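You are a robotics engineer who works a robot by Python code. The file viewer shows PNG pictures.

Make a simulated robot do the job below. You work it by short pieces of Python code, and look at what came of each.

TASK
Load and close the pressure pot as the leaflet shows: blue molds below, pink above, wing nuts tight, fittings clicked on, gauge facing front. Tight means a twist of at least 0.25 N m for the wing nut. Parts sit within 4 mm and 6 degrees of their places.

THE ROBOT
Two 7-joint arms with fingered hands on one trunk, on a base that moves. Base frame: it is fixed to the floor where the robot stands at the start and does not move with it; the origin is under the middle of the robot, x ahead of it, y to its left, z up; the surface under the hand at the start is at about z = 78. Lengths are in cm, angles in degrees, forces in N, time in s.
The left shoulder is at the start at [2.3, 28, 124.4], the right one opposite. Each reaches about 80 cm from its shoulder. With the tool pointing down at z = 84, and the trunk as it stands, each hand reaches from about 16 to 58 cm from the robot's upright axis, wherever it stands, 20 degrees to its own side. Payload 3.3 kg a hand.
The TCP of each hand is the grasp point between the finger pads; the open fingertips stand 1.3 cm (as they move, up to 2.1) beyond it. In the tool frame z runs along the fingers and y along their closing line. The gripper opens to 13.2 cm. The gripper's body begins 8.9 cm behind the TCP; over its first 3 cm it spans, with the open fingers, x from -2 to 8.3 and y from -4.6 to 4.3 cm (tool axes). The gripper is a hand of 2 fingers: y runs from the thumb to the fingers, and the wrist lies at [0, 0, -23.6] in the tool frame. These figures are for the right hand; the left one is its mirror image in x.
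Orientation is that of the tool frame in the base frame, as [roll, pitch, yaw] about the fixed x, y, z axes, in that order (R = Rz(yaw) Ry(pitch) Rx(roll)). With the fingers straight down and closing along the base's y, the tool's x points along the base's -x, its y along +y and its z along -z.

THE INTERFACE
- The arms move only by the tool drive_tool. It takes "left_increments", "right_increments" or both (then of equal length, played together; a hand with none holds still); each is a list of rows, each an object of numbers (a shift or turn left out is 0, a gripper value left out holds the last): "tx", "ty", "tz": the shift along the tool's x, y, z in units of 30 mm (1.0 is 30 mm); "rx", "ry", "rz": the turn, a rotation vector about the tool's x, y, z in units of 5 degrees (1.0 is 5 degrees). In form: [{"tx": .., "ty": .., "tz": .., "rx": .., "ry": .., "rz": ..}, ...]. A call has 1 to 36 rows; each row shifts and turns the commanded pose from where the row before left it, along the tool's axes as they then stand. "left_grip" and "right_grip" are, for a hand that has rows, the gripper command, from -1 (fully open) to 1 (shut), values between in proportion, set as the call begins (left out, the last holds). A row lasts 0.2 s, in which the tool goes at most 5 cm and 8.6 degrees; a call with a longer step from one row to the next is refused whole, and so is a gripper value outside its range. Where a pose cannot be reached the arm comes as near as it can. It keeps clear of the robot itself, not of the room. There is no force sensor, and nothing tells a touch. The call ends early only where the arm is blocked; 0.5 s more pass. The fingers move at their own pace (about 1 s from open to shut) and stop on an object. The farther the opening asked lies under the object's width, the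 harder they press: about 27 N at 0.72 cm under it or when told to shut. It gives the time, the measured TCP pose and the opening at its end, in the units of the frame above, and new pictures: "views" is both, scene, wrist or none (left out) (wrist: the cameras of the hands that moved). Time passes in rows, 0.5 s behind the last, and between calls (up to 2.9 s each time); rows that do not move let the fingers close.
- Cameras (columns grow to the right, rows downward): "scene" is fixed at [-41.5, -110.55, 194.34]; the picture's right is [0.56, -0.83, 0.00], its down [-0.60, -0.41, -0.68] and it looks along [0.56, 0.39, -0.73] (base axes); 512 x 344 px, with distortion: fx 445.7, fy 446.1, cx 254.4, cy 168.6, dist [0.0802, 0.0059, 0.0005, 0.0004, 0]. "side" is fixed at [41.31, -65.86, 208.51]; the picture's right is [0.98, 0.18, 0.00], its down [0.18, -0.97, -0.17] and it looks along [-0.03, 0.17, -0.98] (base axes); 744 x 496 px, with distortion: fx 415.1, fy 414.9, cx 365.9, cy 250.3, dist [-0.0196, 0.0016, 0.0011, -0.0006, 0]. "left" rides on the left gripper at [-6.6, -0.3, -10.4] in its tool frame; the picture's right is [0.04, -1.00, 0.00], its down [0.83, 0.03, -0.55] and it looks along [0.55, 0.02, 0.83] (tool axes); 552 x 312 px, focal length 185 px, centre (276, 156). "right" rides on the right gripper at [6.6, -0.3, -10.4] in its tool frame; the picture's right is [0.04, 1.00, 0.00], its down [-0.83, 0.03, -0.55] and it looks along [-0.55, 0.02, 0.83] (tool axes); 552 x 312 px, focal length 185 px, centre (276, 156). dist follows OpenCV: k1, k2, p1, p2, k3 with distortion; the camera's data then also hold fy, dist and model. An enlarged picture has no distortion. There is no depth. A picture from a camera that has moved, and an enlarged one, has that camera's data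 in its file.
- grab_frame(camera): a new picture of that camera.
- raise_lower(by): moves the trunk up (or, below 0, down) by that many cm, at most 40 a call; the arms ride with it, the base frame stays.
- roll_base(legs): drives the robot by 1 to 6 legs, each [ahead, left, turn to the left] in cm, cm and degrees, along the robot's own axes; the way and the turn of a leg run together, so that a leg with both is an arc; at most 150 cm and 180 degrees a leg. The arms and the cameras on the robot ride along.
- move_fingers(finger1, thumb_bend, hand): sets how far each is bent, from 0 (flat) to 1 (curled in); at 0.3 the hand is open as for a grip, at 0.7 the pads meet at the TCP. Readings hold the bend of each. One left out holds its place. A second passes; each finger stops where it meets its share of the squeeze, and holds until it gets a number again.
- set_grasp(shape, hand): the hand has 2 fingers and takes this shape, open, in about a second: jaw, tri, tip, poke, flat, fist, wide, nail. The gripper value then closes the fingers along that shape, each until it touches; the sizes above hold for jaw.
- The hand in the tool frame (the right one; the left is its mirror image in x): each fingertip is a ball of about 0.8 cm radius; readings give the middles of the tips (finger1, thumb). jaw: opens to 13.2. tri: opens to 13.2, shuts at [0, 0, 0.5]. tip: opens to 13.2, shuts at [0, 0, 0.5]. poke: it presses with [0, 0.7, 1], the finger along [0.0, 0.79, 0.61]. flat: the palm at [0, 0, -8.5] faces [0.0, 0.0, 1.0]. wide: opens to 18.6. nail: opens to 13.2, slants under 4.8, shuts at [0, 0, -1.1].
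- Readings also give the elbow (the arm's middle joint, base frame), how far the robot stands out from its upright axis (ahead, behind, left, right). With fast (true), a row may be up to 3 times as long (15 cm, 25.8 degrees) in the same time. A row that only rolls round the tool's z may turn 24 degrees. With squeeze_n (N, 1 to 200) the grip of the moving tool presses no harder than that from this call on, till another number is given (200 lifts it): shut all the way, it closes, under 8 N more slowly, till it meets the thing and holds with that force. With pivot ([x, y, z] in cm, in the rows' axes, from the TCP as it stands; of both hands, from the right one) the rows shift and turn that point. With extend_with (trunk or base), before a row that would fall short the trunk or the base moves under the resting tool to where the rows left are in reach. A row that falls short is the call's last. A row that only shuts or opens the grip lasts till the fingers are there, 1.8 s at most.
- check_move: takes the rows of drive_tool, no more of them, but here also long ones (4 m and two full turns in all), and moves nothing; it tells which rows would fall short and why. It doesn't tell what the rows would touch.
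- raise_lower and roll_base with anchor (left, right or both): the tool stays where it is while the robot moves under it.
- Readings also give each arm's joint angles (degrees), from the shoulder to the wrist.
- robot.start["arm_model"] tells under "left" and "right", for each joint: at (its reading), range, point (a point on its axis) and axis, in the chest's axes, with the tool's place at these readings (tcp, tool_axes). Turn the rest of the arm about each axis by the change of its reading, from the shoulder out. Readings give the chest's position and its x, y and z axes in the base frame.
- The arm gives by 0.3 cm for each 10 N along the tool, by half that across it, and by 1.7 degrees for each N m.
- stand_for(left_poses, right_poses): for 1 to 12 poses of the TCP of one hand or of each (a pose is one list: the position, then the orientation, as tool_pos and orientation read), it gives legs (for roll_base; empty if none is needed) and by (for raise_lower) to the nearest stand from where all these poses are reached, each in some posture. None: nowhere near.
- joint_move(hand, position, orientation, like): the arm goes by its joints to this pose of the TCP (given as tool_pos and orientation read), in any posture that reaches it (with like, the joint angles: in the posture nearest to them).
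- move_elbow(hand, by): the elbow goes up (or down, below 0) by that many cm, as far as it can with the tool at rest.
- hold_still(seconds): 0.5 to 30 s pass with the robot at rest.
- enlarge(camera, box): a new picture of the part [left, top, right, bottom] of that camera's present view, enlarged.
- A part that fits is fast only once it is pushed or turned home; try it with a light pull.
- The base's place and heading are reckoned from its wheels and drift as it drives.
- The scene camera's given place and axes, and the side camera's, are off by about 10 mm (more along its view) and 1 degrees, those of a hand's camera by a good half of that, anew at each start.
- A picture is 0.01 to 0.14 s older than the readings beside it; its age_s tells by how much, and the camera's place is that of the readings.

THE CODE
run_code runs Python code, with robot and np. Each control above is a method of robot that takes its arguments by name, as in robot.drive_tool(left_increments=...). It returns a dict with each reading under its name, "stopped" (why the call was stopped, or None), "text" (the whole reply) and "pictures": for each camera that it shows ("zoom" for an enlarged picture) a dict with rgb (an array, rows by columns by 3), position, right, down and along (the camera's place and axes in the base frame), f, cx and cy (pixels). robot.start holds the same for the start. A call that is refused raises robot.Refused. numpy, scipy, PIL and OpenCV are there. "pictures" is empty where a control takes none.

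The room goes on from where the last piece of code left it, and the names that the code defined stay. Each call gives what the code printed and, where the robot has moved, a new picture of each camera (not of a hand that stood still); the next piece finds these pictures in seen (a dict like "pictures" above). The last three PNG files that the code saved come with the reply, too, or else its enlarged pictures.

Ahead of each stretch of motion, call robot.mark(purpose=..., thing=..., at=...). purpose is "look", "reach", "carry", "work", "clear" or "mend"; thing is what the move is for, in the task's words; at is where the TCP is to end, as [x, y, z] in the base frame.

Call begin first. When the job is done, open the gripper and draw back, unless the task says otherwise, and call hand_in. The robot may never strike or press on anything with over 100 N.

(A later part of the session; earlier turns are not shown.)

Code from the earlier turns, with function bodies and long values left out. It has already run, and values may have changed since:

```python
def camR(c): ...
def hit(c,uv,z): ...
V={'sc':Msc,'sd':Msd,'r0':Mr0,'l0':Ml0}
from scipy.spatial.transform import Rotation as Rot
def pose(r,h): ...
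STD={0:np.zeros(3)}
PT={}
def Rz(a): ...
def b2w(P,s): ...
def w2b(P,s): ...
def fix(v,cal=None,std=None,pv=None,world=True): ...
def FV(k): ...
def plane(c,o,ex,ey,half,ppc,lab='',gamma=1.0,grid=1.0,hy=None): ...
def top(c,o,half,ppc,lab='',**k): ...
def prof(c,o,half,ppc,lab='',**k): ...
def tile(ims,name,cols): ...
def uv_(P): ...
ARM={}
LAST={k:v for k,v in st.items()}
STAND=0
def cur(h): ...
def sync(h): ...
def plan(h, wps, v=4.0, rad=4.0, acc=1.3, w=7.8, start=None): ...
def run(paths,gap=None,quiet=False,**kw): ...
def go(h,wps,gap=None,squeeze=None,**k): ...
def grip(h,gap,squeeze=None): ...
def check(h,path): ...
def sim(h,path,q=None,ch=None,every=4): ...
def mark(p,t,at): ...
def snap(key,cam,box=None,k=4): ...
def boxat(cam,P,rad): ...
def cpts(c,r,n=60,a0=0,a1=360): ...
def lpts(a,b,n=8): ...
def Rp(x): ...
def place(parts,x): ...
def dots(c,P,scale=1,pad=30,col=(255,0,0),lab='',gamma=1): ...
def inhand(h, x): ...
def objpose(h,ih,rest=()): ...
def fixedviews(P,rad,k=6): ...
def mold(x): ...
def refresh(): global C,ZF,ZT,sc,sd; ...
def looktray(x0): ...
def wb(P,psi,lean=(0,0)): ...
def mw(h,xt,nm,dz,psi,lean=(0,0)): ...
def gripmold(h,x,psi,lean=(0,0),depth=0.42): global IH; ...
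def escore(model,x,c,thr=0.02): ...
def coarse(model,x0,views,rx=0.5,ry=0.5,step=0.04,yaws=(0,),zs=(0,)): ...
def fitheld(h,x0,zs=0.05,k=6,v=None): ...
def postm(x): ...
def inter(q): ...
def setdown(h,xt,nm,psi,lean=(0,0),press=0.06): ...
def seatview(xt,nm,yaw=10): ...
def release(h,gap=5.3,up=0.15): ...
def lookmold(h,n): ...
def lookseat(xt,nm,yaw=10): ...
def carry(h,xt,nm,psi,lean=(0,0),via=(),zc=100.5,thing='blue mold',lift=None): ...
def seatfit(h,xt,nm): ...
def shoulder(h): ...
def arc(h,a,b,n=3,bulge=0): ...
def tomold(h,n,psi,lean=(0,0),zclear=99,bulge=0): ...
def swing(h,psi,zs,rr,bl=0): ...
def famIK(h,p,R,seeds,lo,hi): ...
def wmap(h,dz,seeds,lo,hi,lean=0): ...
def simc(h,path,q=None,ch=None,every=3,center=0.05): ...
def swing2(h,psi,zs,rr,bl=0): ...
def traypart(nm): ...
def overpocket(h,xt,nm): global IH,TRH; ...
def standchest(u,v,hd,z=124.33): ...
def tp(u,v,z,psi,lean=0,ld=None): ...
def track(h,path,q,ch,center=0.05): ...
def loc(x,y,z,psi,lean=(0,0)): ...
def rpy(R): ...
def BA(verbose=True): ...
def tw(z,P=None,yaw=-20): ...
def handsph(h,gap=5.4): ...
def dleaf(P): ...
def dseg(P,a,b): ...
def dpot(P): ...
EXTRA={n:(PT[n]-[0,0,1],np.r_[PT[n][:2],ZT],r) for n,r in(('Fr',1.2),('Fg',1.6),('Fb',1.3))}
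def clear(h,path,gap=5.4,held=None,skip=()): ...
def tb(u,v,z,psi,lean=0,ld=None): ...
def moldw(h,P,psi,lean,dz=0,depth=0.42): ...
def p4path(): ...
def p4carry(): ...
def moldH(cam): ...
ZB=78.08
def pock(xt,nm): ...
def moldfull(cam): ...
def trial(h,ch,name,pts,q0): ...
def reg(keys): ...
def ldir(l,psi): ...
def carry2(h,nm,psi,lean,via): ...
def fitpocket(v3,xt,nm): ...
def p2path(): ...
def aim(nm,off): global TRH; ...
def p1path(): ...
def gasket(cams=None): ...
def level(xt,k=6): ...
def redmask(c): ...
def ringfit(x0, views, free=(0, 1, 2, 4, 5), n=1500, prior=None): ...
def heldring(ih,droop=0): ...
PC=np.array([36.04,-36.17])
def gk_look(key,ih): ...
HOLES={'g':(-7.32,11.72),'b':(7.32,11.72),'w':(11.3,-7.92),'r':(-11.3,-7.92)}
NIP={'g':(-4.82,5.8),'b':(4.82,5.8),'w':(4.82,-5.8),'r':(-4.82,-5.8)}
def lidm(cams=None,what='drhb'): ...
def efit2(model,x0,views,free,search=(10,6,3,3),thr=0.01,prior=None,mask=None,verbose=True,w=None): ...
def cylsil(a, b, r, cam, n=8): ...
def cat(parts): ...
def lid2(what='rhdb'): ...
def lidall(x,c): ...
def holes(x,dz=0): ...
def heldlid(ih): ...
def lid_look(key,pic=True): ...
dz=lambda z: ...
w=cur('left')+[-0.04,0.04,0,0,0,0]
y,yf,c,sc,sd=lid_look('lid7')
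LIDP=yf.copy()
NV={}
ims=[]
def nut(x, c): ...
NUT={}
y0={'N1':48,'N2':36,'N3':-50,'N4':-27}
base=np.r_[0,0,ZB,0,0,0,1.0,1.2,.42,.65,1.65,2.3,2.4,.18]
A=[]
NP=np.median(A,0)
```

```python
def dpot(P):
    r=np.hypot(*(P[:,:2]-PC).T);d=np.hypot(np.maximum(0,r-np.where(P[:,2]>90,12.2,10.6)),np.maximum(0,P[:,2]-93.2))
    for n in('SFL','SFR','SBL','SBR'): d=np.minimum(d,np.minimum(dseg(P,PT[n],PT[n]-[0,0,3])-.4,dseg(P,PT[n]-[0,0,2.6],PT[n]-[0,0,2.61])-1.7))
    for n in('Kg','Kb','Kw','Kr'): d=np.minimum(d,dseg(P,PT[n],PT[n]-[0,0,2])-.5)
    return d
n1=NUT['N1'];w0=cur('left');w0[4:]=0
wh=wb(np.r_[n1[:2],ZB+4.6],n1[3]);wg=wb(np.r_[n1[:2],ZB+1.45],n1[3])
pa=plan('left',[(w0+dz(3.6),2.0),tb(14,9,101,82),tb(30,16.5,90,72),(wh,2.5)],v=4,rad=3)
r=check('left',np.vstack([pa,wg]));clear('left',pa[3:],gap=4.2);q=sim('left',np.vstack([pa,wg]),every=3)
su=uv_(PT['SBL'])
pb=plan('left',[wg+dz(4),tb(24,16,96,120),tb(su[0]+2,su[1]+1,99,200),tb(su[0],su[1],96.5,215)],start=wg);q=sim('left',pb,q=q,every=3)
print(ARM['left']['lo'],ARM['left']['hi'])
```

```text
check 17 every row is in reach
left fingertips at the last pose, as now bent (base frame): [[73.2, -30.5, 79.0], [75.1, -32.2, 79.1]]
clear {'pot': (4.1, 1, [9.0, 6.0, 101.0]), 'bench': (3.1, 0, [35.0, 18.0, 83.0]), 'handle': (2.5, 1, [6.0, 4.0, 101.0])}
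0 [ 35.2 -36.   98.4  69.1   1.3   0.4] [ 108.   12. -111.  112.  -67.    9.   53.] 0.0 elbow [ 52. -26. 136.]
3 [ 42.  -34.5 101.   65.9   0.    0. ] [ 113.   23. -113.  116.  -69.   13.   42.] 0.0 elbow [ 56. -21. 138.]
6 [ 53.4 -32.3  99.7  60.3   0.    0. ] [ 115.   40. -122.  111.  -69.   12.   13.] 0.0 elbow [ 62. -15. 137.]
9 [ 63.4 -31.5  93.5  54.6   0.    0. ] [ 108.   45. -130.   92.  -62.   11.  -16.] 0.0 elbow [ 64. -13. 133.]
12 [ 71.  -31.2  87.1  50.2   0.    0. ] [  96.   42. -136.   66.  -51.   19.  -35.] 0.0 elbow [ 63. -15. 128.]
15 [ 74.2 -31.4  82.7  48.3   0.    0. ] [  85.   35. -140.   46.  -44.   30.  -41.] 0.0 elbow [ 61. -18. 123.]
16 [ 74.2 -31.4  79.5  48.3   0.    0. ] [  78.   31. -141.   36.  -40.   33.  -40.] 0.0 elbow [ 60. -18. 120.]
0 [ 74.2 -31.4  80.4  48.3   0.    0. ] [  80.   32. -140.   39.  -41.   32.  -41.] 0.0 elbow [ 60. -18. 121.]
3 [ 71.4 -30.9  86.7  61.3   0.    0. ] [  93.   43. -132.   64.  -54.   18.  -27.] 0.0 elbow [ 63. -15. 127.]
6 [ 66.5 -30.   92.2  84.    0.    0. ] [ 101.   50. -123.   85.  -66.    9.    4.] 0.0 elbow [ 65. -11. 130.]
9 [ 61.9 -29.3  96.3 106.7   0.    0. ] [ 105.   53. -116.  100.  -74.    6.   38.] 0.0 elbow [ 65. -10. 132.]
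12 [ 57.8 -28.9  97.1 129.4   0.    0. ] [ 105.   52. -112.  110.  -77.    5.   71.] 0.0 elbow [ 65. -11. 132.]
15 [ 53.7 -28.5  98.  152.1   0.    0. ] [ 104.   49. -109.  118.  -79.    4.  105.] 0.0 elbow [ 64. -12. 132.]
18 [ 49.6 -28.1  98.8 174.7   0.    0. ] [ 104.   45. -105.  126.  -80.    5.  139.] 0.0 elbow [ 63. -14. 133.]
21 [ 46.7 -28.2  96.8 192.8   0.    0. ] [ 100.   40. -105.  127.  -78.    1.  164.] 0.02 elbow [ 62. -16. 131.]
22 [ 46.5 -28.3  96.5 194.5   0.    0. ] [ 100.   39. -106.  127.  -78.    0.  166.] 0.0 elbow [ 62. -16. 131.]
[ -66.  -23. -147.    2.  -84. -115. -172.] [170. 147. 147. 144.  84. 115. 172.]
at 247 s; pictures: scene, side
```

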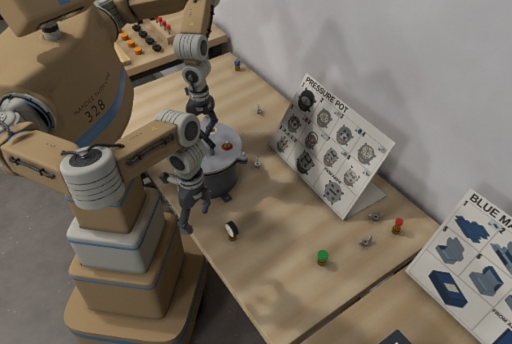

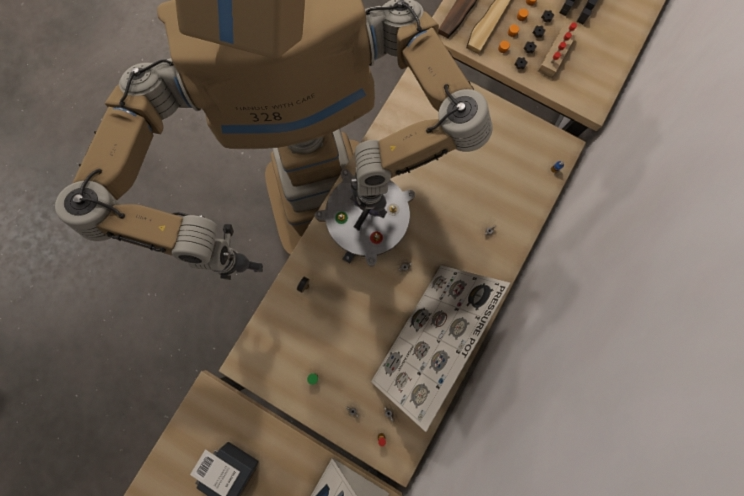

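```python
mark('clear','lid',w0+dz(3.6))
grip('left',3.6)
mark('reach','wing nut',wg)
wh=wb(np.r_[n1[:2],ZB+3.6],n1[3])
pa=plan('left',[(w0+dz(3.6),2.0),tb(14,9,101,82),tb(31,17,89,72),(wh+dz(1.5),2.5),(wh,1.5)],v=4,rad=3)
run({'left':pa})
def nut_hand(key,x0,h='left',free=(0,1,2,3),search=(16,10,5,3),rad=4.5,pic='a.png'):
    c=snap(key,h,boxat(h,x0[:3]+[0,0,1],rad),6);y=efit2(nut,x0,[c],list(free),search=search)
    print('hand',y[:6].round(2),'diff',(y-x0)[:6].round(2))
    if pic: dots(c,nut(y,c)[0],800,pad=120,gamma=.8).save(pic)
    return y,c
y,c=nut_hand('n1a',n1);y2=efit2(nut,y,[c],[0,1,3],search=(4,3));
yz=n1.copy();yz=efit2(nut,yz,[c],[0,1,3],search=(16,10,5,3));print('z fixed',(yz-n1)[:4].round(2))
p,R=pose(LAST,'left');print('in tool',inhand('left',y)[0].round(2),inhand('left',yz)[0].round(2),inhand('left',n1)[0].round(2),LAST['left_fingertips'])
```

```text
left t 247.9 meas [ 35.39 -35.95  97.47  69.48   1.8    0.82] err [ 0.16  0.06 -0.    0.38  0.1   0.31] gap 3.7 q [106.8, 12.9, -111.1, 113.6, -65.9, 7.3, 53.5] elb [52.18, -25.6, 135.27]
 tips [[-0.02, 2.56, 0.52], [0.03, -2.73, 0.33]] bend [0.59, 0.59]
left t 251.6 meas [ 74.49 -31.36  81.57  48.7    0.33   0.38] err [ 0.33  0.02 -0.11  0.45  0.33  0.38] gap 3.7 q [79.2, 34.8, -128.3, 37.7, -51.2, 27.1, -50.9] elb [60.6, -17.38, 121.4]
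efit n [91] med 0.65 inl 0.57
hand [ 75.19 -31.22  78.    48.43   0.     0.  ] diff [ 0.11 -0.08 -0.08 -0.36  0.    0.  ]
efit n [90] med 0.55 inl 0.58
efit n [91] med 0.87 inl 0.54
z fixed [ 0.15 -0.04  0.   -0.41]
in tool [0.18 0.1  3.57] [0.14 0.09 3.49] [0.2  0.24 3.49] [[-0.02, 2.56, 0.52], [0.03, -2.73, 0.33]]
at 252 s; pictures: scene, left, side, a.png
```

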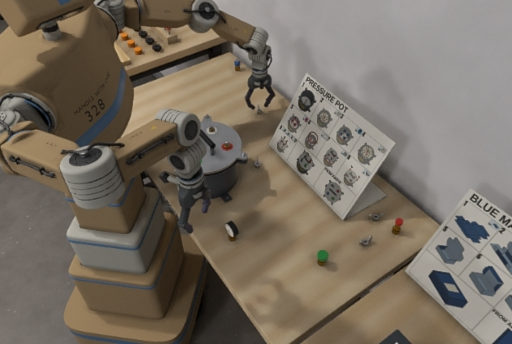

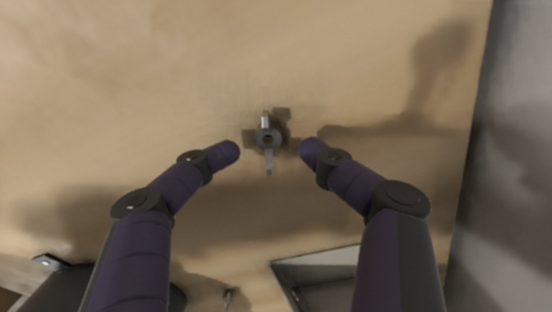

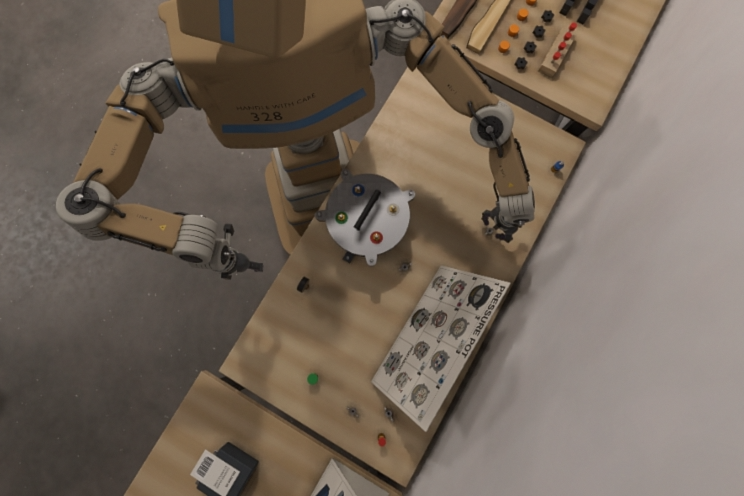

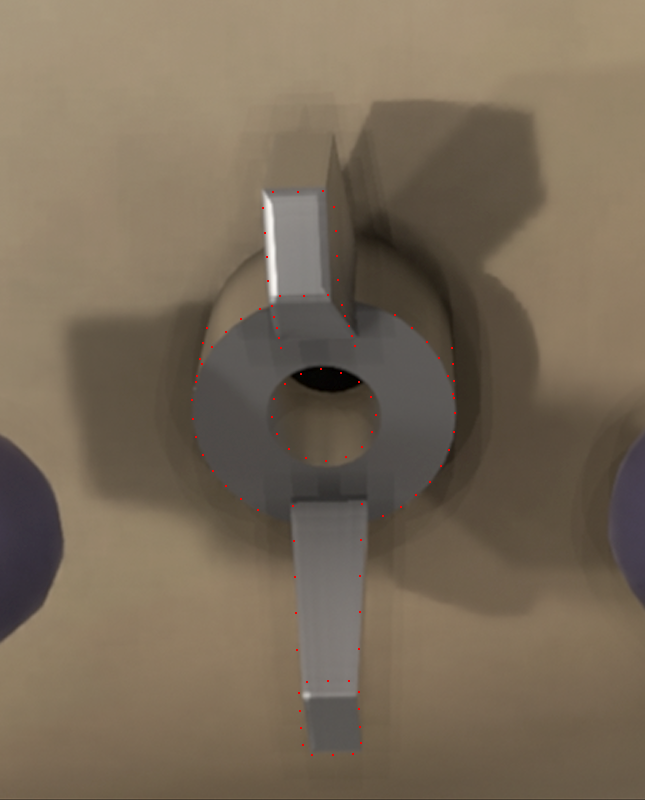

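```python
def nut(x,c):  # x,y,z(bottom),yaw,lx,ly, R,h,hole, a0,a1,a2,hz,t
    R,h,ho,a0,a1,a2,hz,t=x[6:14];parts=[cpts([0,0,h],R,14,25,155),cpts([0,0,h],R,14,205,335),cpts([0,0,h],ho,16)]
    for s in(-1,1):
        for k in(-1,1):
            parts+=[lpts([s*a1,k*t,hz],[s*a2,k*t,hz],4),lpts([s*a0,k*.3,h],[s*a1,k*t,hz],5)]
        parts+=[lpts([s*a1,-t,hz],[s*a1,t,hz],3),lpts([s*a2,-t,hz],[s*a2,t,hz],3)]
    P=place(parts,x);Rm=Rp(x)
    return cat([P]+cylsil(x[:3],x[:3]+Rm[:,2]*h,R,c,4))
x=y.copy();x[6:]=[1,1.2,.43,.7,1.66,2.28,2.42,.2]
x=efit2(nut,x,[c],[0,1,2,3,8,9,10,11,12,13],search=(10,6,4,3));print(x.round(2),inhand('left',x)[0].round(2))
NP=x[6:].copy()
for n in NUT: NUT[n][6:]=NP
sync('left');t=(x[:3]*0.6+n1[:3]*0.4);t[2]=ZB+1.47
wg=wb(t,x[3]);print((wg-cur('left')).round(2))
go('left',[(wg+dz(.5),1.0),(wg,0.5)],rad=.3,gap=3.2)
y,c=nut_hand('n1b',x);print('in tool',inhand('left',y)[0].round(2))
```

```text
efit n [97] med 0.29 inl 0.9
[ 75.2  -31.21  78.04  49.08   0.     0.     1.     1.2    0.43   0.62   1.59   2.27   2.44   0.2 ] [0.17 0.1  3.53]
[-0.26 -0.06 -2.02 -0.17 -0.33 -0.38]
left t 253.3 meas [ 73.96 -31.48  79.56  48.6   -0.08   0.07] err [-0.27 -0.06  0.01  0.07 -0.08  0.07] gap 3.11 q [75.8, 32.2, -128.8, 34.0, -49.0, 27.9, -49.9] elb [59.64, -18.06, 120.16]
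efit n [98] med 0.48 inl 0.89
hand [ 75.11 -31.1   78.14  49.1    0.     0.  ] diff [-0.08  0.11  0.11  0.02  0.    0.  ]
in tool [-0.26 -0.08  1.42]
at 253 s; pictures: scene, left, side, a.png
```

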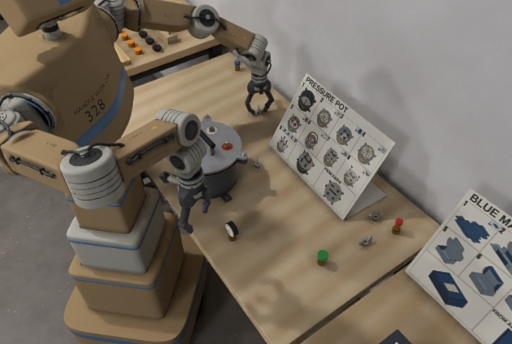

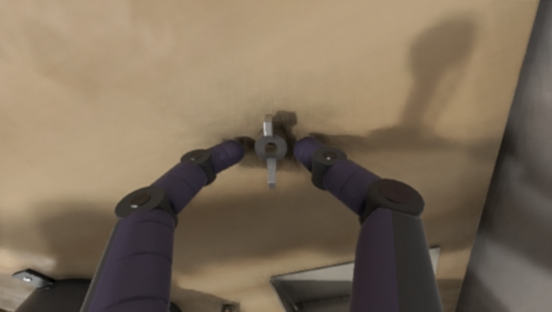

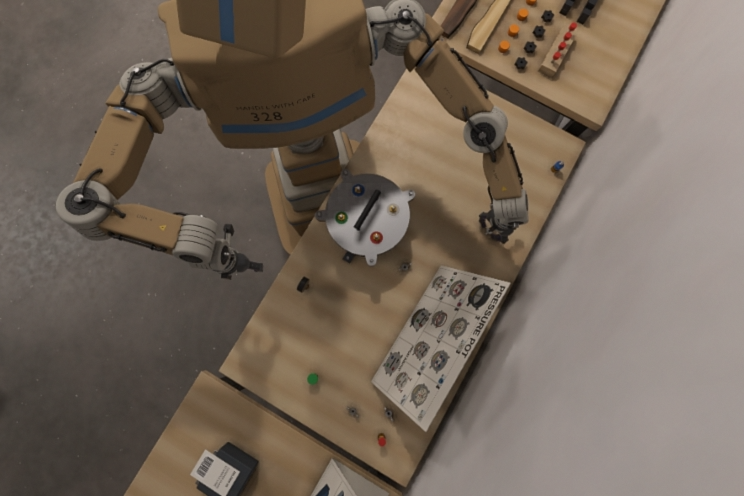

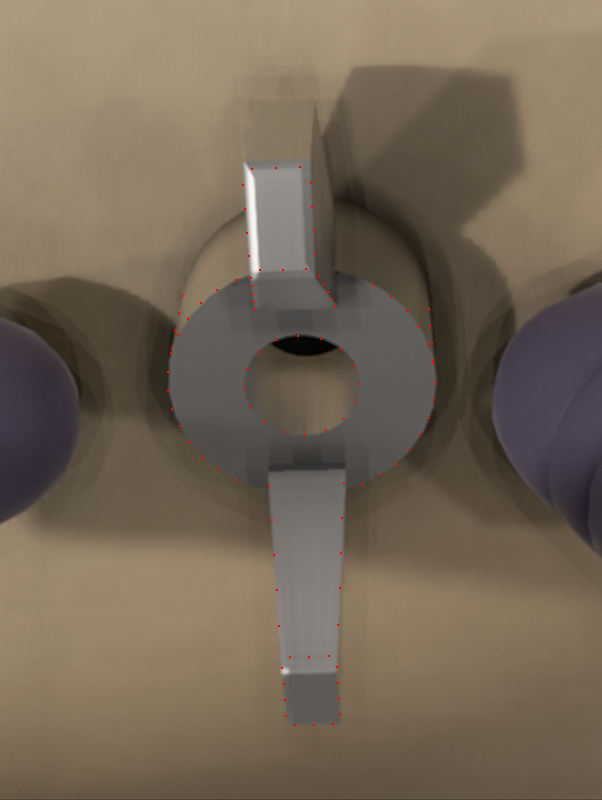

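```python
def tipcirc(h,c):
    p,R=pose(LAST,h);tips=b2w(p+np.array(LAST[h+'_fingertips'])@R.T,STAND);out=[]
    for t in tips:
        d=t-c['position'];d/=np.linalg.norm(d);e1=np.cross(d,[0,1,0.3]);e1/=np.linalg.norm(e1);e2=np.cross(d,e1);a=np.radians(np.arange(0,360,8))[:,None]
        out.append(t+0.8*(np.cos(a)*e1+np.sin(a)*e2))
    return np.vstack(out)
print(LAST['left_fingertips'])
dots(c,np.vstack([tipcirc('left',c),nut(y,c)[0]]),1300,pad=40,gamma=.7).save('a.png')
sc,sd=fixedviews(n1[:3]+[0,0,1],4,6)
tile([dots(v_,np.vstack([tipcirc('left',v_),nut(n1,v_)[0]]),700,pad=20,gamma=.7) for v_ in(sc,sd)],'b.png',2)
```

```text
[[-0.01, 2.42, 0.54], [0.01, -2.33, 0.48]]
at 253 s; pictures: a.png, b.png
```

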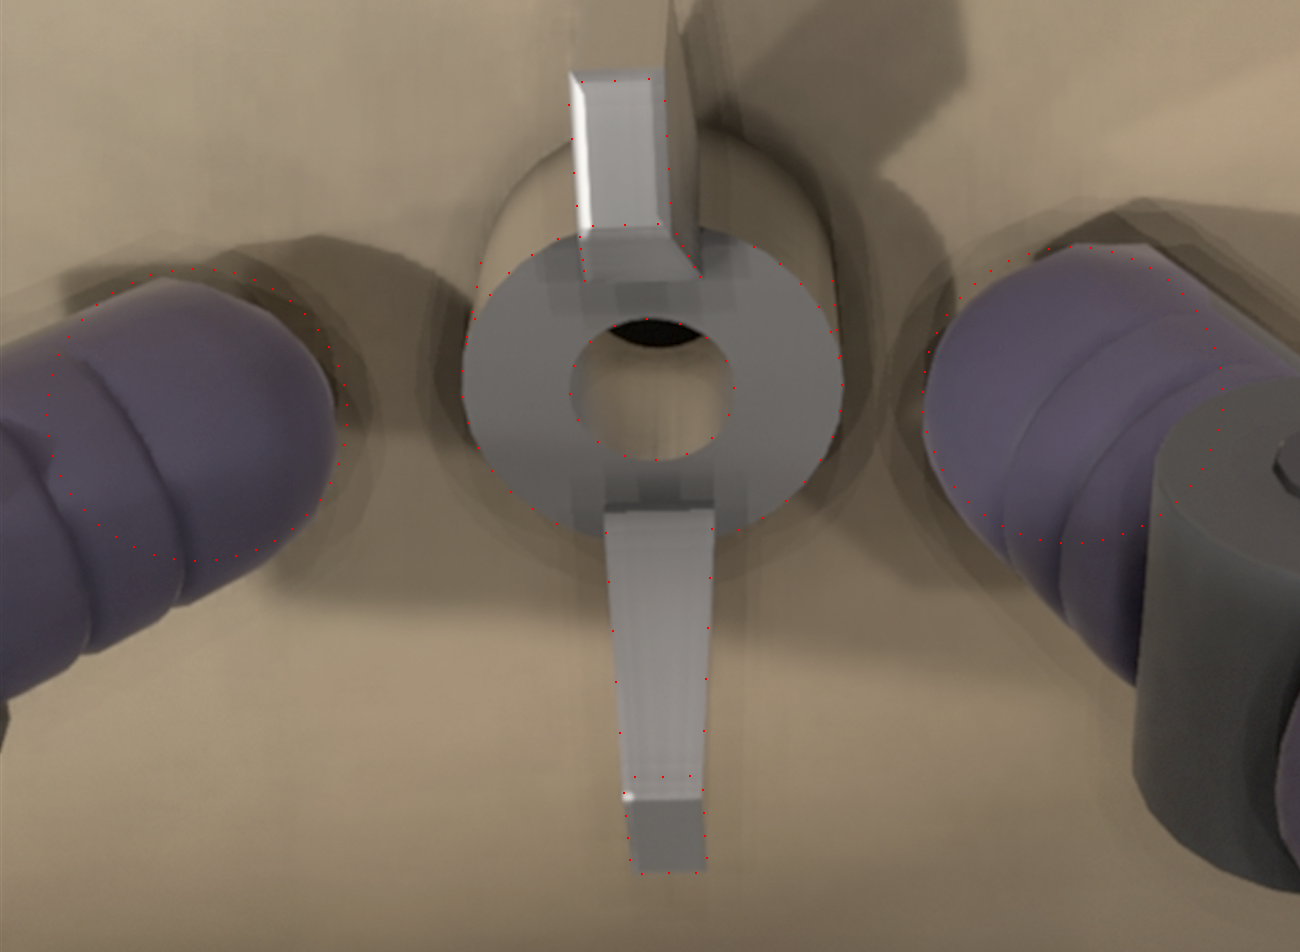

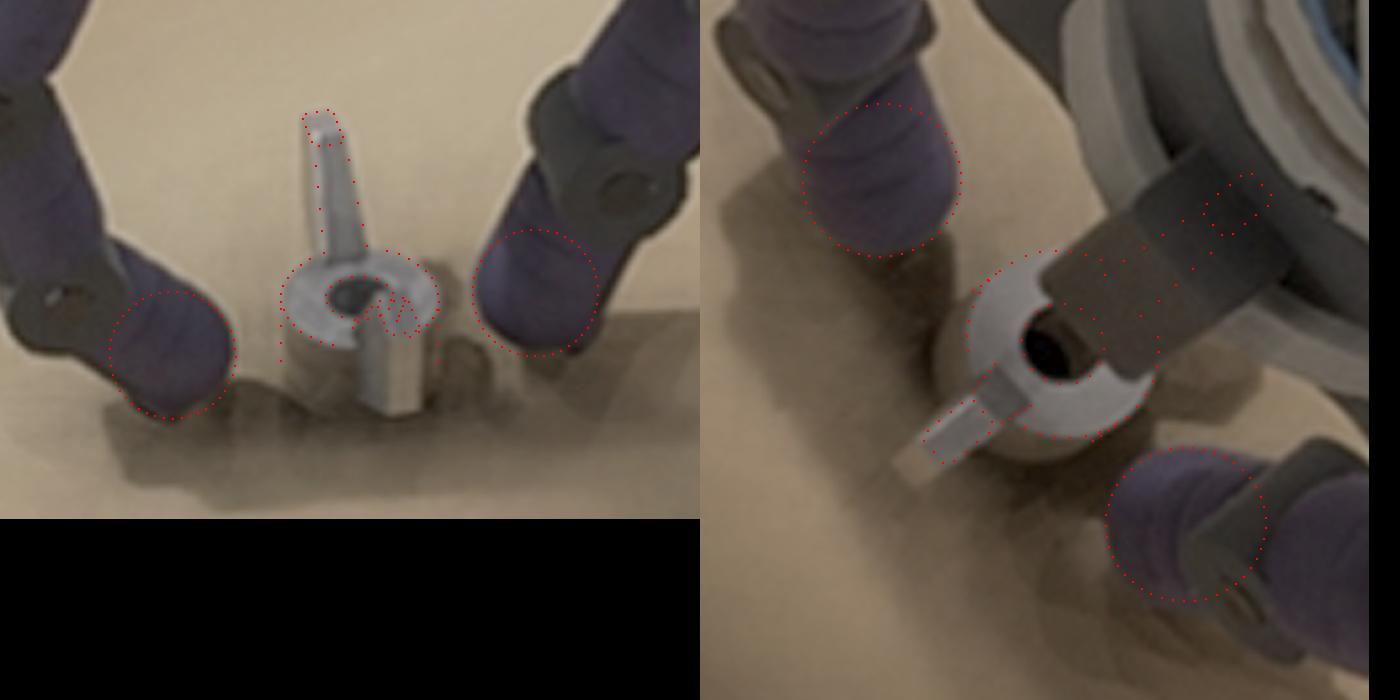

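```python
sync('left');t=(y[:3]+n1[:3])/2;t[2]=ZB+1.47
wg=wb(t,y[3]);print((wg-cur('left')).round(2))
run({'left':np.array([wg])})
e=inhand('left',np.r_[t[:2],ZB,y[3:]])[0];print('in tool',e.round(2))
if abs(e[0])<0.13: grip('left',0,27)
y,c=nut_hand('n1c',y,free=(0,1,2,3,4,5));IHN=inhand('left',y);print('in tool',IHN[0].round(2))
```

```text
[ 0.22  0.12 -0.01 -0.04  0.08 -0.07]
left t 253.9 meas [ 74.23 -31.44  79.61  48.6    0.    -0.  ] err [ 0.05 -0.08  0.06  0.04  0.    0.  ] gap 3.11 q [75.4, 31.7, -129.6, 32.4, -48.6, 29.3, -50.1] elb [59.64, -18.08, 119.7]
in tool [-0.03  0.09  1.53]
left t 255.4 meas [ 74.2  -31.47  79.57  48.6   -0.08   0.07] err [ 0.02 -0.11  0.02  0.04 -0.08  0.07] gap 1.24 q [75.6, 32.0, -129.4, 32.8, -48.7, 28.8, -50.1] elb [59.47, -18.26, 119.78]
 tips [[-0.02, 0.39, 0.04], [-0.01, -0.54, -0.02]] bend [0.73, 0.68]
efit n [36] med 0.81 inl 0.53
hand [ 74.67 -31.17  77.68  55.5   10.01  -7.25] diff [-0.44 -0.07 -0.47  6.4  10.01 -7.25]
in tool [0.25 0.38 1.89]
at 256 s; pictures: scene, left, side, a.png
```

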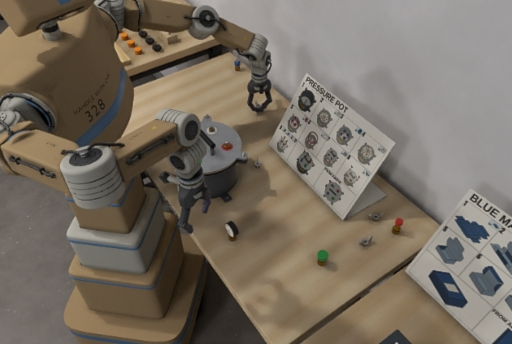

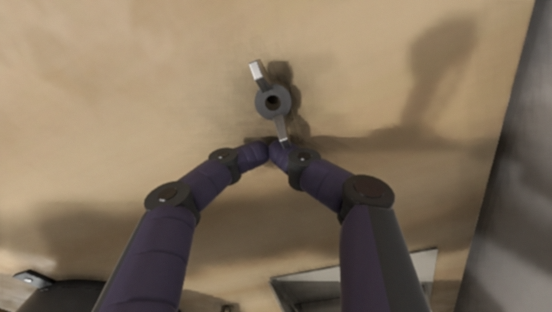

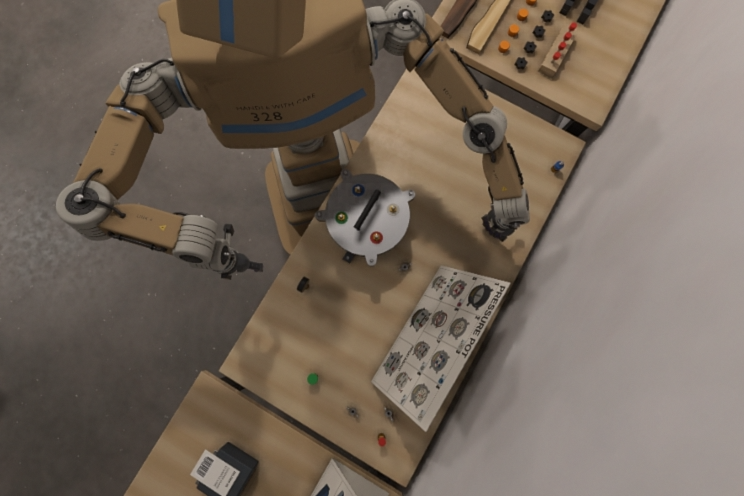

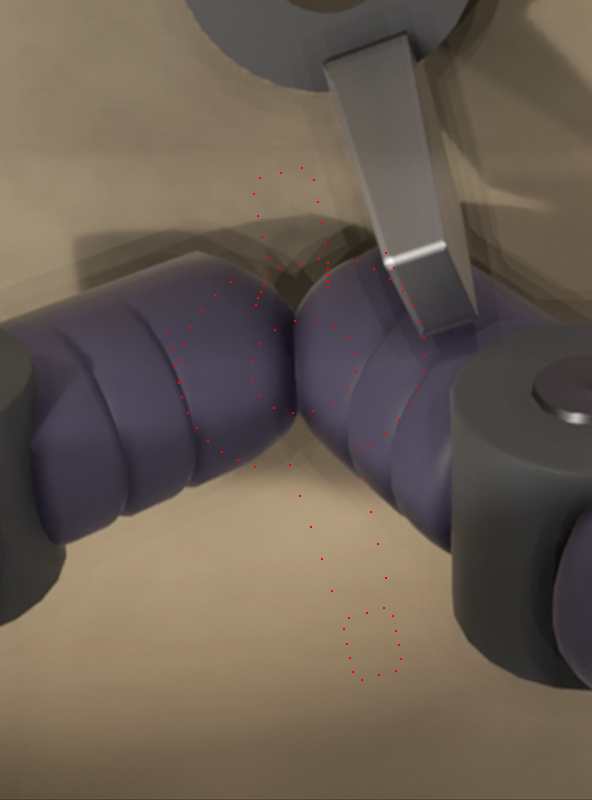

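```python
c=snap('n1d','left',[200,30,350,200],6);full=fix(dict(robot.grab_frame(camera='left')['pictures']['left'],name='left',stand=STAND))
P=hit(full,np.array([272.5,101.]),ZB+1.2);x=NUT['N1'].copy();x[:2]=P[:2];x[3]=49+16;print(P)
x=coarse(lambda q:nut(q,c),x,[c],rx=.15,ry=.15,step=.05,yaws=(-6,-3,0,3,6))
x=efit2(nut,x,[c],[0,1,3],search=(16,10,5,3));print(x[:6].round(2),uv_(x[:3]).round(2),inhand('left',x)[0].round(2));N1b=x
dots(c,nut(x,c)[0],700,pad=200,gamma=.8).save('a.png')
sc,sd=fixedviews(x[:3]+[0,0,1],4,6)
tile([dots(v_,nut(x,v_)[0],600,pad=50,gamma=.7) for v_ in(sc,sd)],'b.png',2)
r=robot.grab_frame(camera='left');print({k:v for k,v in r.items() if k!='pictures'})
```

```text
[ 77.50329216 -28.80994879  79.28      ]
efit n [95] med 0.63 inl 0.74
[ 77.44 -28.9   78.08  67.38   0.     0.  ] [36.41 20.95 78.08] [-3.28 -0.23  1.49]
{'stopped': None, 'text': 'taken', 'taken': ''}
at 256 s; pictures: a.png, b.png
```

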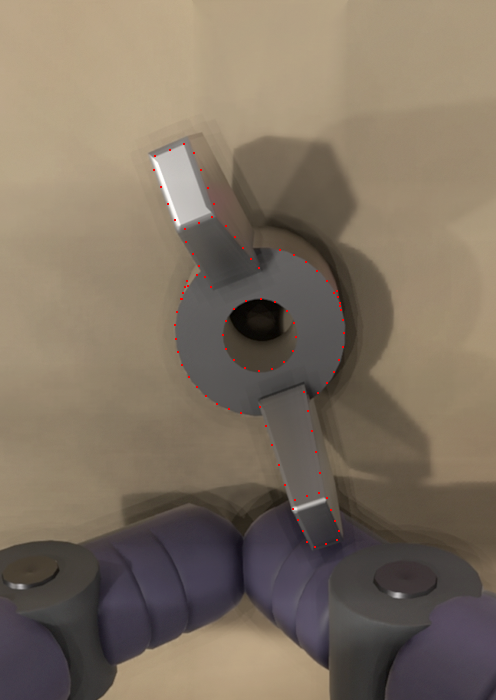

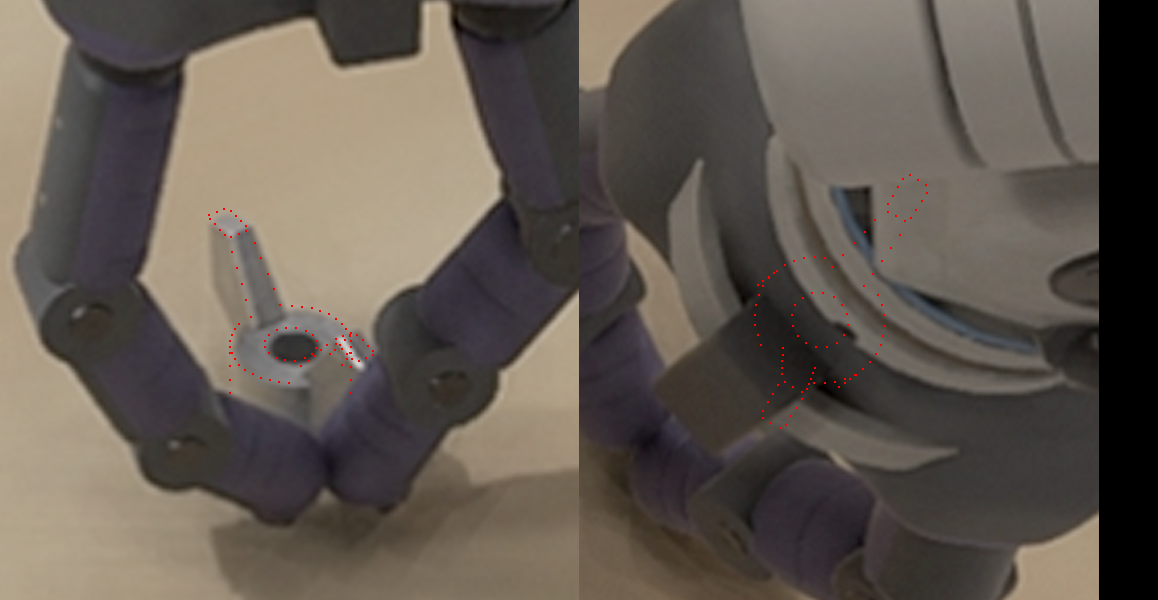

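```python
t=N1b[:3].copy();t[2]=ZB+1.38;wg=wb(t,N1b[3])
mark('mend','wing nut',wg)
w=cur('left');pa=np.vstack([w+dz(.1),w+dz(.25),w+dz(.35),plan('left',[(wg+dz(.35),1.2),(wg,.4)],start=w+dz(.35),rad=.3)])
r=check('left',pa);assert 'every row' in r['text']
run({'left':pa},{'left':3.4});print(LAST['left_fingertips'])
y,c=nut_hand('n1e',N1b);print('in tool',inhand('left',y)[0].round(2))
```

```text
check 12 every row is in reach
left fingertips at the last pose, as now bent (base frame): [[75.9, -28.9, 79.1], [77.3, -29.5, 79.1]]
left t 258.7 meas [ 76.62 -29.24  79.59  66.5   -0.11  -0.5 ] err [ 0.08 -0.08  0.13 -0.34 -0.11 -0.5 ] gap 3.43 q [71.9, 30.5, -131.2, 21.5, -49.1, 36.1, -37.8] elb [59.02, -17.91, 118.0]
[[-0.02, 2.54, 0.5], [0.0, -2.59, 0.55]]
efit n [96] med 0.47 inl 0.73
hand [ 77.45 -29.03  78.    67.69   0.     0.  ] diff [ 0.02 -0.13 -0.08  0.32  0.    0.  ]
in tool [0.08 0.04 1.59]
at 259 s; pictures: scene, left, side, a.png
```

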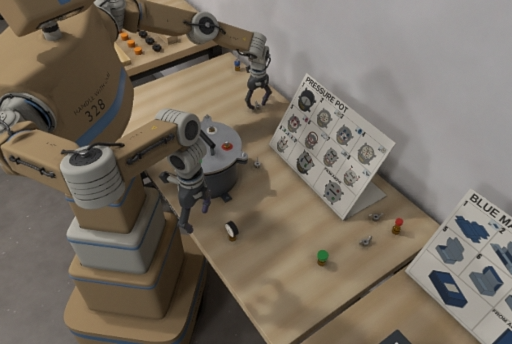

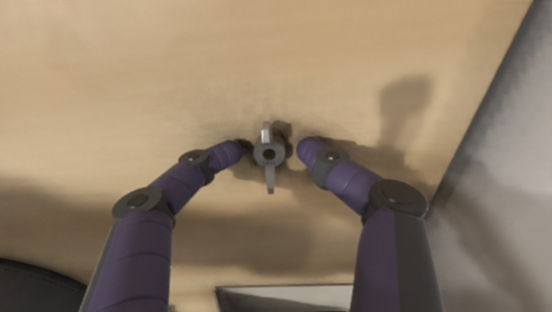

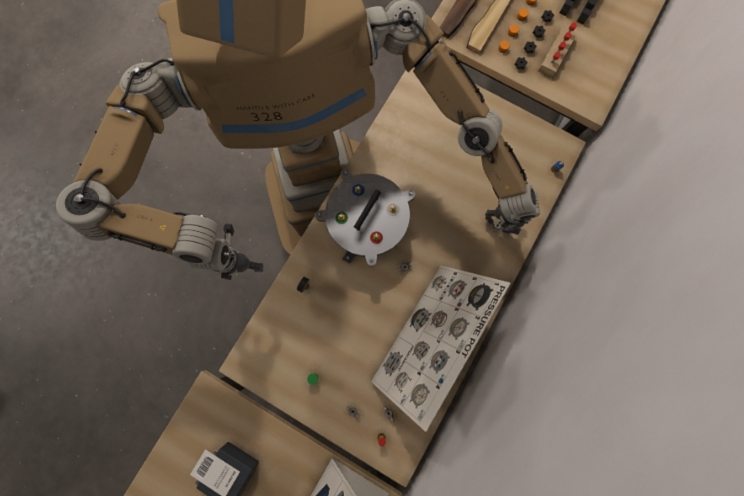

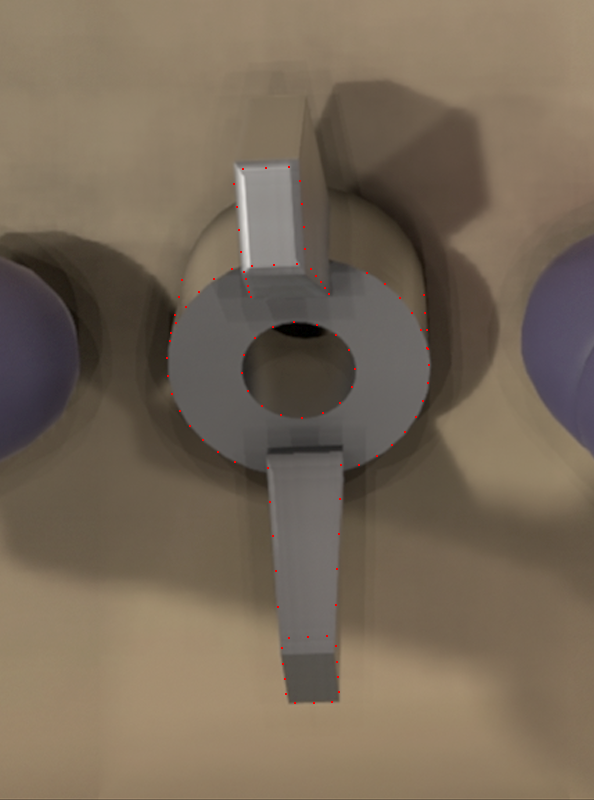

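```python
w=cur('left')
run({'left':np.array([w+dz(-.15)])})
e=inhand('left',np.r_[(y[:2]+N1b[:2])/2,ZB,y[3:]])[0];print('in tool',e.round(2))
if abs(e[0])<0.15: grip('left',0,5)
y,c=nut_hand('n1f',y,free=(0,1,2,3));IHN=inhand('left',y);print('in tool',IHN[0].round(2))
```

```text
left t 259.1 meas [ 76.61 -29.23  79.46  66.5   -0.11  -0.5 ] err [ 0.07 -0.07  0.15 -0.34 -0.11 -0.5 ] gap 3.43 q [71.5, 30.1, -132.1, 20.8, -48.4, 36.9, -37.1] elb [58.78, -18.26, 117.63]
in tool [0.03 0.06 1.38]
left t 260.0 meas [ 76.59 -29.23  79.51  66.5   -0.11  -0.5 ] err [ 0.05 -0.07  0.2  -0.34 -0.11 -0.5 ] gap 1.54 q [71.6, 30.1, -132.1, 20.9, -48.4, 37.0, -37.2] elb [58.78, -18.26, 117.63]
 tips [[-0.01, 1.82, 0.57], [-0.02, -1.56, 0.5]] bend [0.64, 0.66]
efit n [94] med 0.47 inl 0.68
hand [ 77.4  -28.97  78.11  67.66   0.     0.  ] diff [-0.05  0.06  0.11 -0.03  0.    0.  ]
in tool [0.05 0.08 1.4 ]
at 260 s; pictures: scene, left, side, a.png
```

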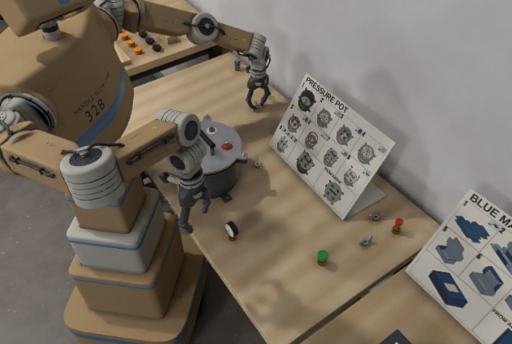

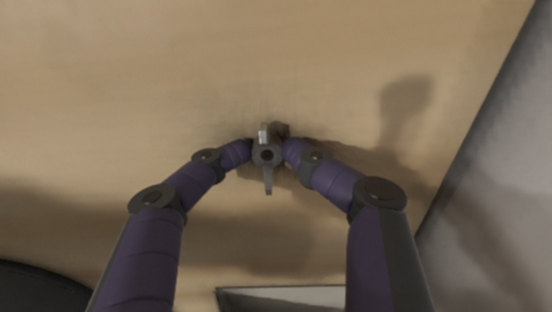

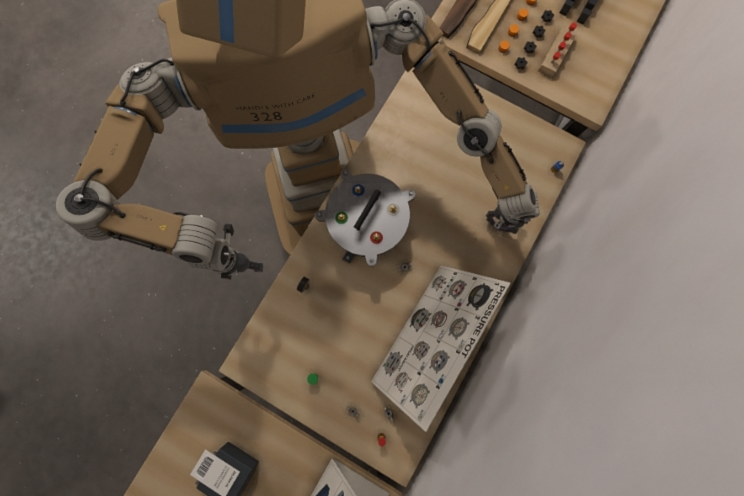

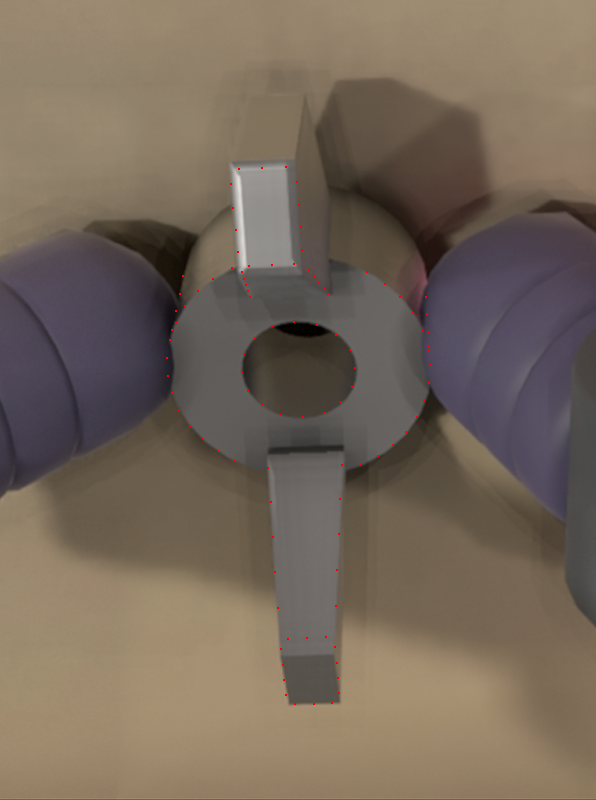

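```python
mark('carry','wing nut',wb(PT['SBL']+[0,0,1.4],195))
w=cur('left');go('left',[(w+dz(2.5),0.8)]);print(LAST['left_fingertips'])
yp=objpose('left',IHN,NP);y,c=nut_hand('n1g',yp,free=(0,1,2,3,4,5));IHN=inhand('left',y);print('in tool',IHN[0].round(2))
```

```text
left t 261.8 meas [ 76.54 -29.06  81.83  66.5   -0.2   -0.46] err [-0.    0.1   0.02 -0.34 -0.2  -0.46] gap 1.53 q [76.7, 35.8, -123.0, 30.7, -56.2, 26.8, -42.3] elb [60.59, -16.85, 120.59]
[[0.05, 1.68, 0.52], [0.0, -1.49, 0.55]]
efit n [46] med 0.54 inl 0.65
hand [ 76.82 -29.52  79.51  65.16   6.61   9.34] diff [-0.53 -0.72 -0.92 -2.5   6.7   9.3 ]
in tool [0.93 0.29 2.31]
at 262 s; pictures: scene, left, side, a.png
```

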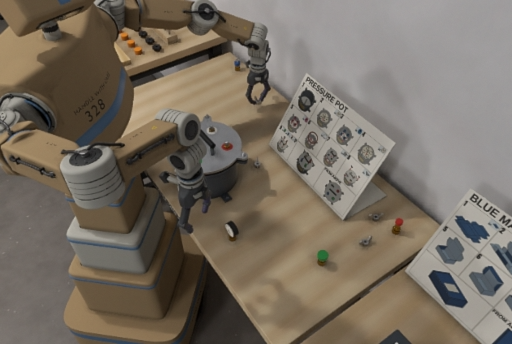

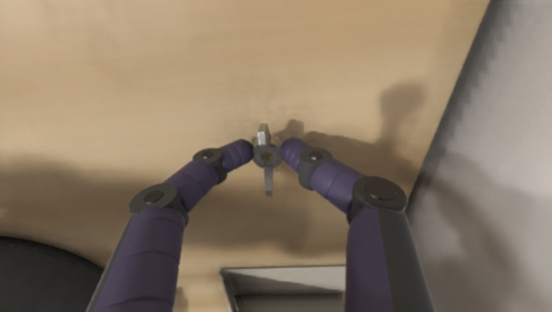

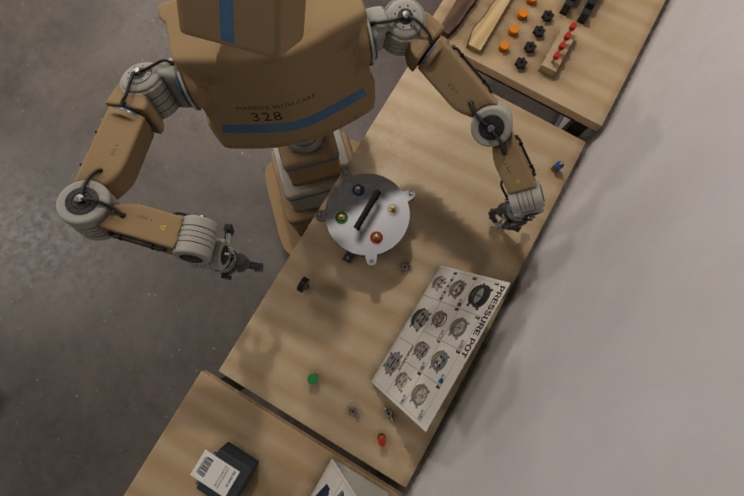

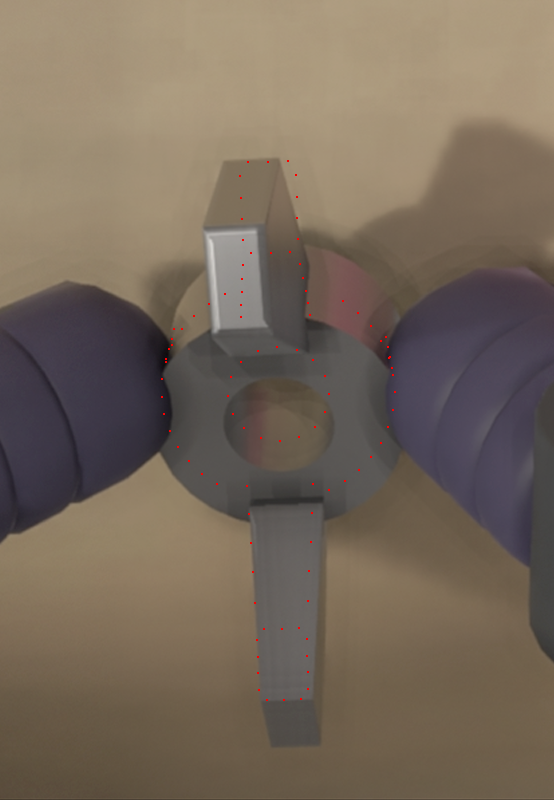

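```python
def nut_in(key,h,ih,pic='a.png',search=(8,5,3,3),tilt=True):
    yp=objpose(h,ih,NP);c=snap(key,h,[225,105,315,215],6)
    y=coarse(lambda q:nut(q,c),yp,[c],rx=.2,ry=.2,step=.04)
    y=efit2(nut,y,[c],[0,1,2,3]+([4,5] if tilt else []),search=search,prior={2:.08,4:2,5:2},thr=.006)
    ih2=inhand(h,y);print('nut',y[:6].round(2),'diff',(y-yp)[:6].round(2),'in tool',ih2[0].round(2),Rot.from_matrix(ih[1].T@ih2[1]).as_rotvec(degrees=True).round(1))
    if pic: dots(c,nut(y,c)[0],700,pad=100,gamma=.8).save(pic)
    return y,ih2,c
c0=FV('n1f');y0_=efit2(nut,np.r_[77.4,-28.97,78.11,67.66,0,0,NP],[c0],[0,1,3],search=(5,3))
p0,R0=V['n1f']['tool'];IHN=(R0.T@(w2b(y0_[:3],STAND)-p0),R0.T@Rz(-STD[STAND][2])@Rp(y0_));print(IHN[0].round(2))
y,IHN,c=nut_in('n1g','left',IHN)
```

```text
efit n [94] med 0.52 inl 0.67
[0.04 0.08 1.4 ]
efit n [86] med 0.57 inl 0.67
nut [ 77.15 -29.08  80.47  67.68  -0.45   0.74] diff [-0.2  -0.28  0.04  0.02 -0.36  0.7 ] in tool [0.38 0.15 1.36] [-0.6  0.5  0. ]
at 262 s; pictures: a.png
```

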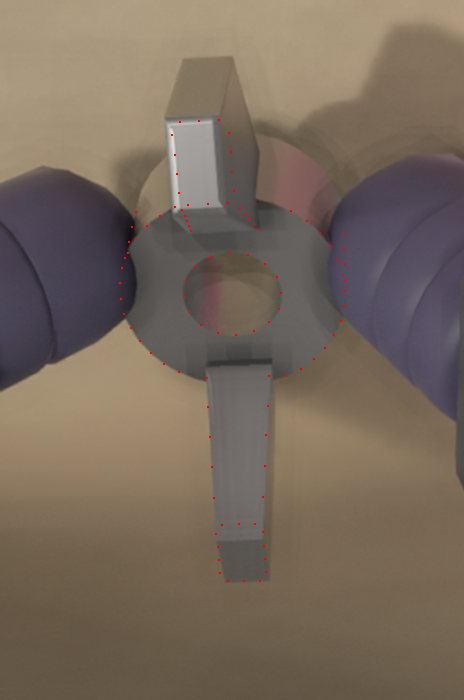

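```python
MOUNT={}
for h in('left','right'):
    A=[];B=[]
    for k,v_ in V.items():
        if v_.get('name')==h and 'tool' in v_:
            p,R=v_['tool'];A.append(R.T@(np.array(v_['position'])-p));B.append(camR(v_)@R)
    A=np.array(A);B=np.array(B);m=np.median(A,0);Rm=np.median(B,0);U,_,Wt=np.linalg.svd(Rm);MOUNT[h]=(m,U@Wt);print(h,len(A),m.round(3),np.abs(A-m).max(1).round(2)[-16:])
def toolof(v_):
    m,Rm=MOUNT[v_['name']];R=camR(v_);U,_,Wt=np.linalg.svd(R);R=(U@Wt).T@Rm;return np.array(v_['position'])-R@m,R
def fresh(h):
    v_=dict(robot.grab_frame(camera=h)['pictures'][h],name=h);p,R=toolof(v_);d=p-np.array(LAST[h+'_tool_pos'])
    LAST[h+'_tool_pos']=p.tolist();LAST[h+'_orientation']=Rot.from_matrix(R).as_euler('xyz',degrees=True).tolist()
    if np.abs(d).max()>.04: print('settled by',d.round(2))
for k in('n1e','n1f','n1g'): print(k,(toolof(V[k])[0]-V[k]['tool'][0]).round(2))
def tview(k):
    v_=V[k];return v_['rgb']
a,b=FV('n1f'),FV('n1g')
ims=[]
for k in('n1f','n1g'):
    c=FV(k);p,R=toolof(V[k]);Rw=Rz(STD[STAND][2])@R;ims.append(plane(c,b2w(p,STAND)+Rw[:,2]*.2,-Rw[:,1],-Rw[:,0],4,80,k,gamma=.8))
tile(ims,'a.png',2)
```

```text
left 39 [ -6.609  -0.255 -10.469] [0.17 0.06 0.17 0.21 0.07 0.08 0.11 0.03 0.16 0.07 0.14 0.19 0.19 0.11 0.13 0.09]
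right 11 [  6.634  -0.263 -10.461] [0.04 0.1  0.06 0.08 0.15 0.17 0.11 0.07 0.08 0.08 0.23]
n1e [-0.    0.08 -0.1 ]
n1f [0.1  0.09 0.01]
n1g [-0.07 -0.08  0.08]
at 262 s; pictures: a.png
```

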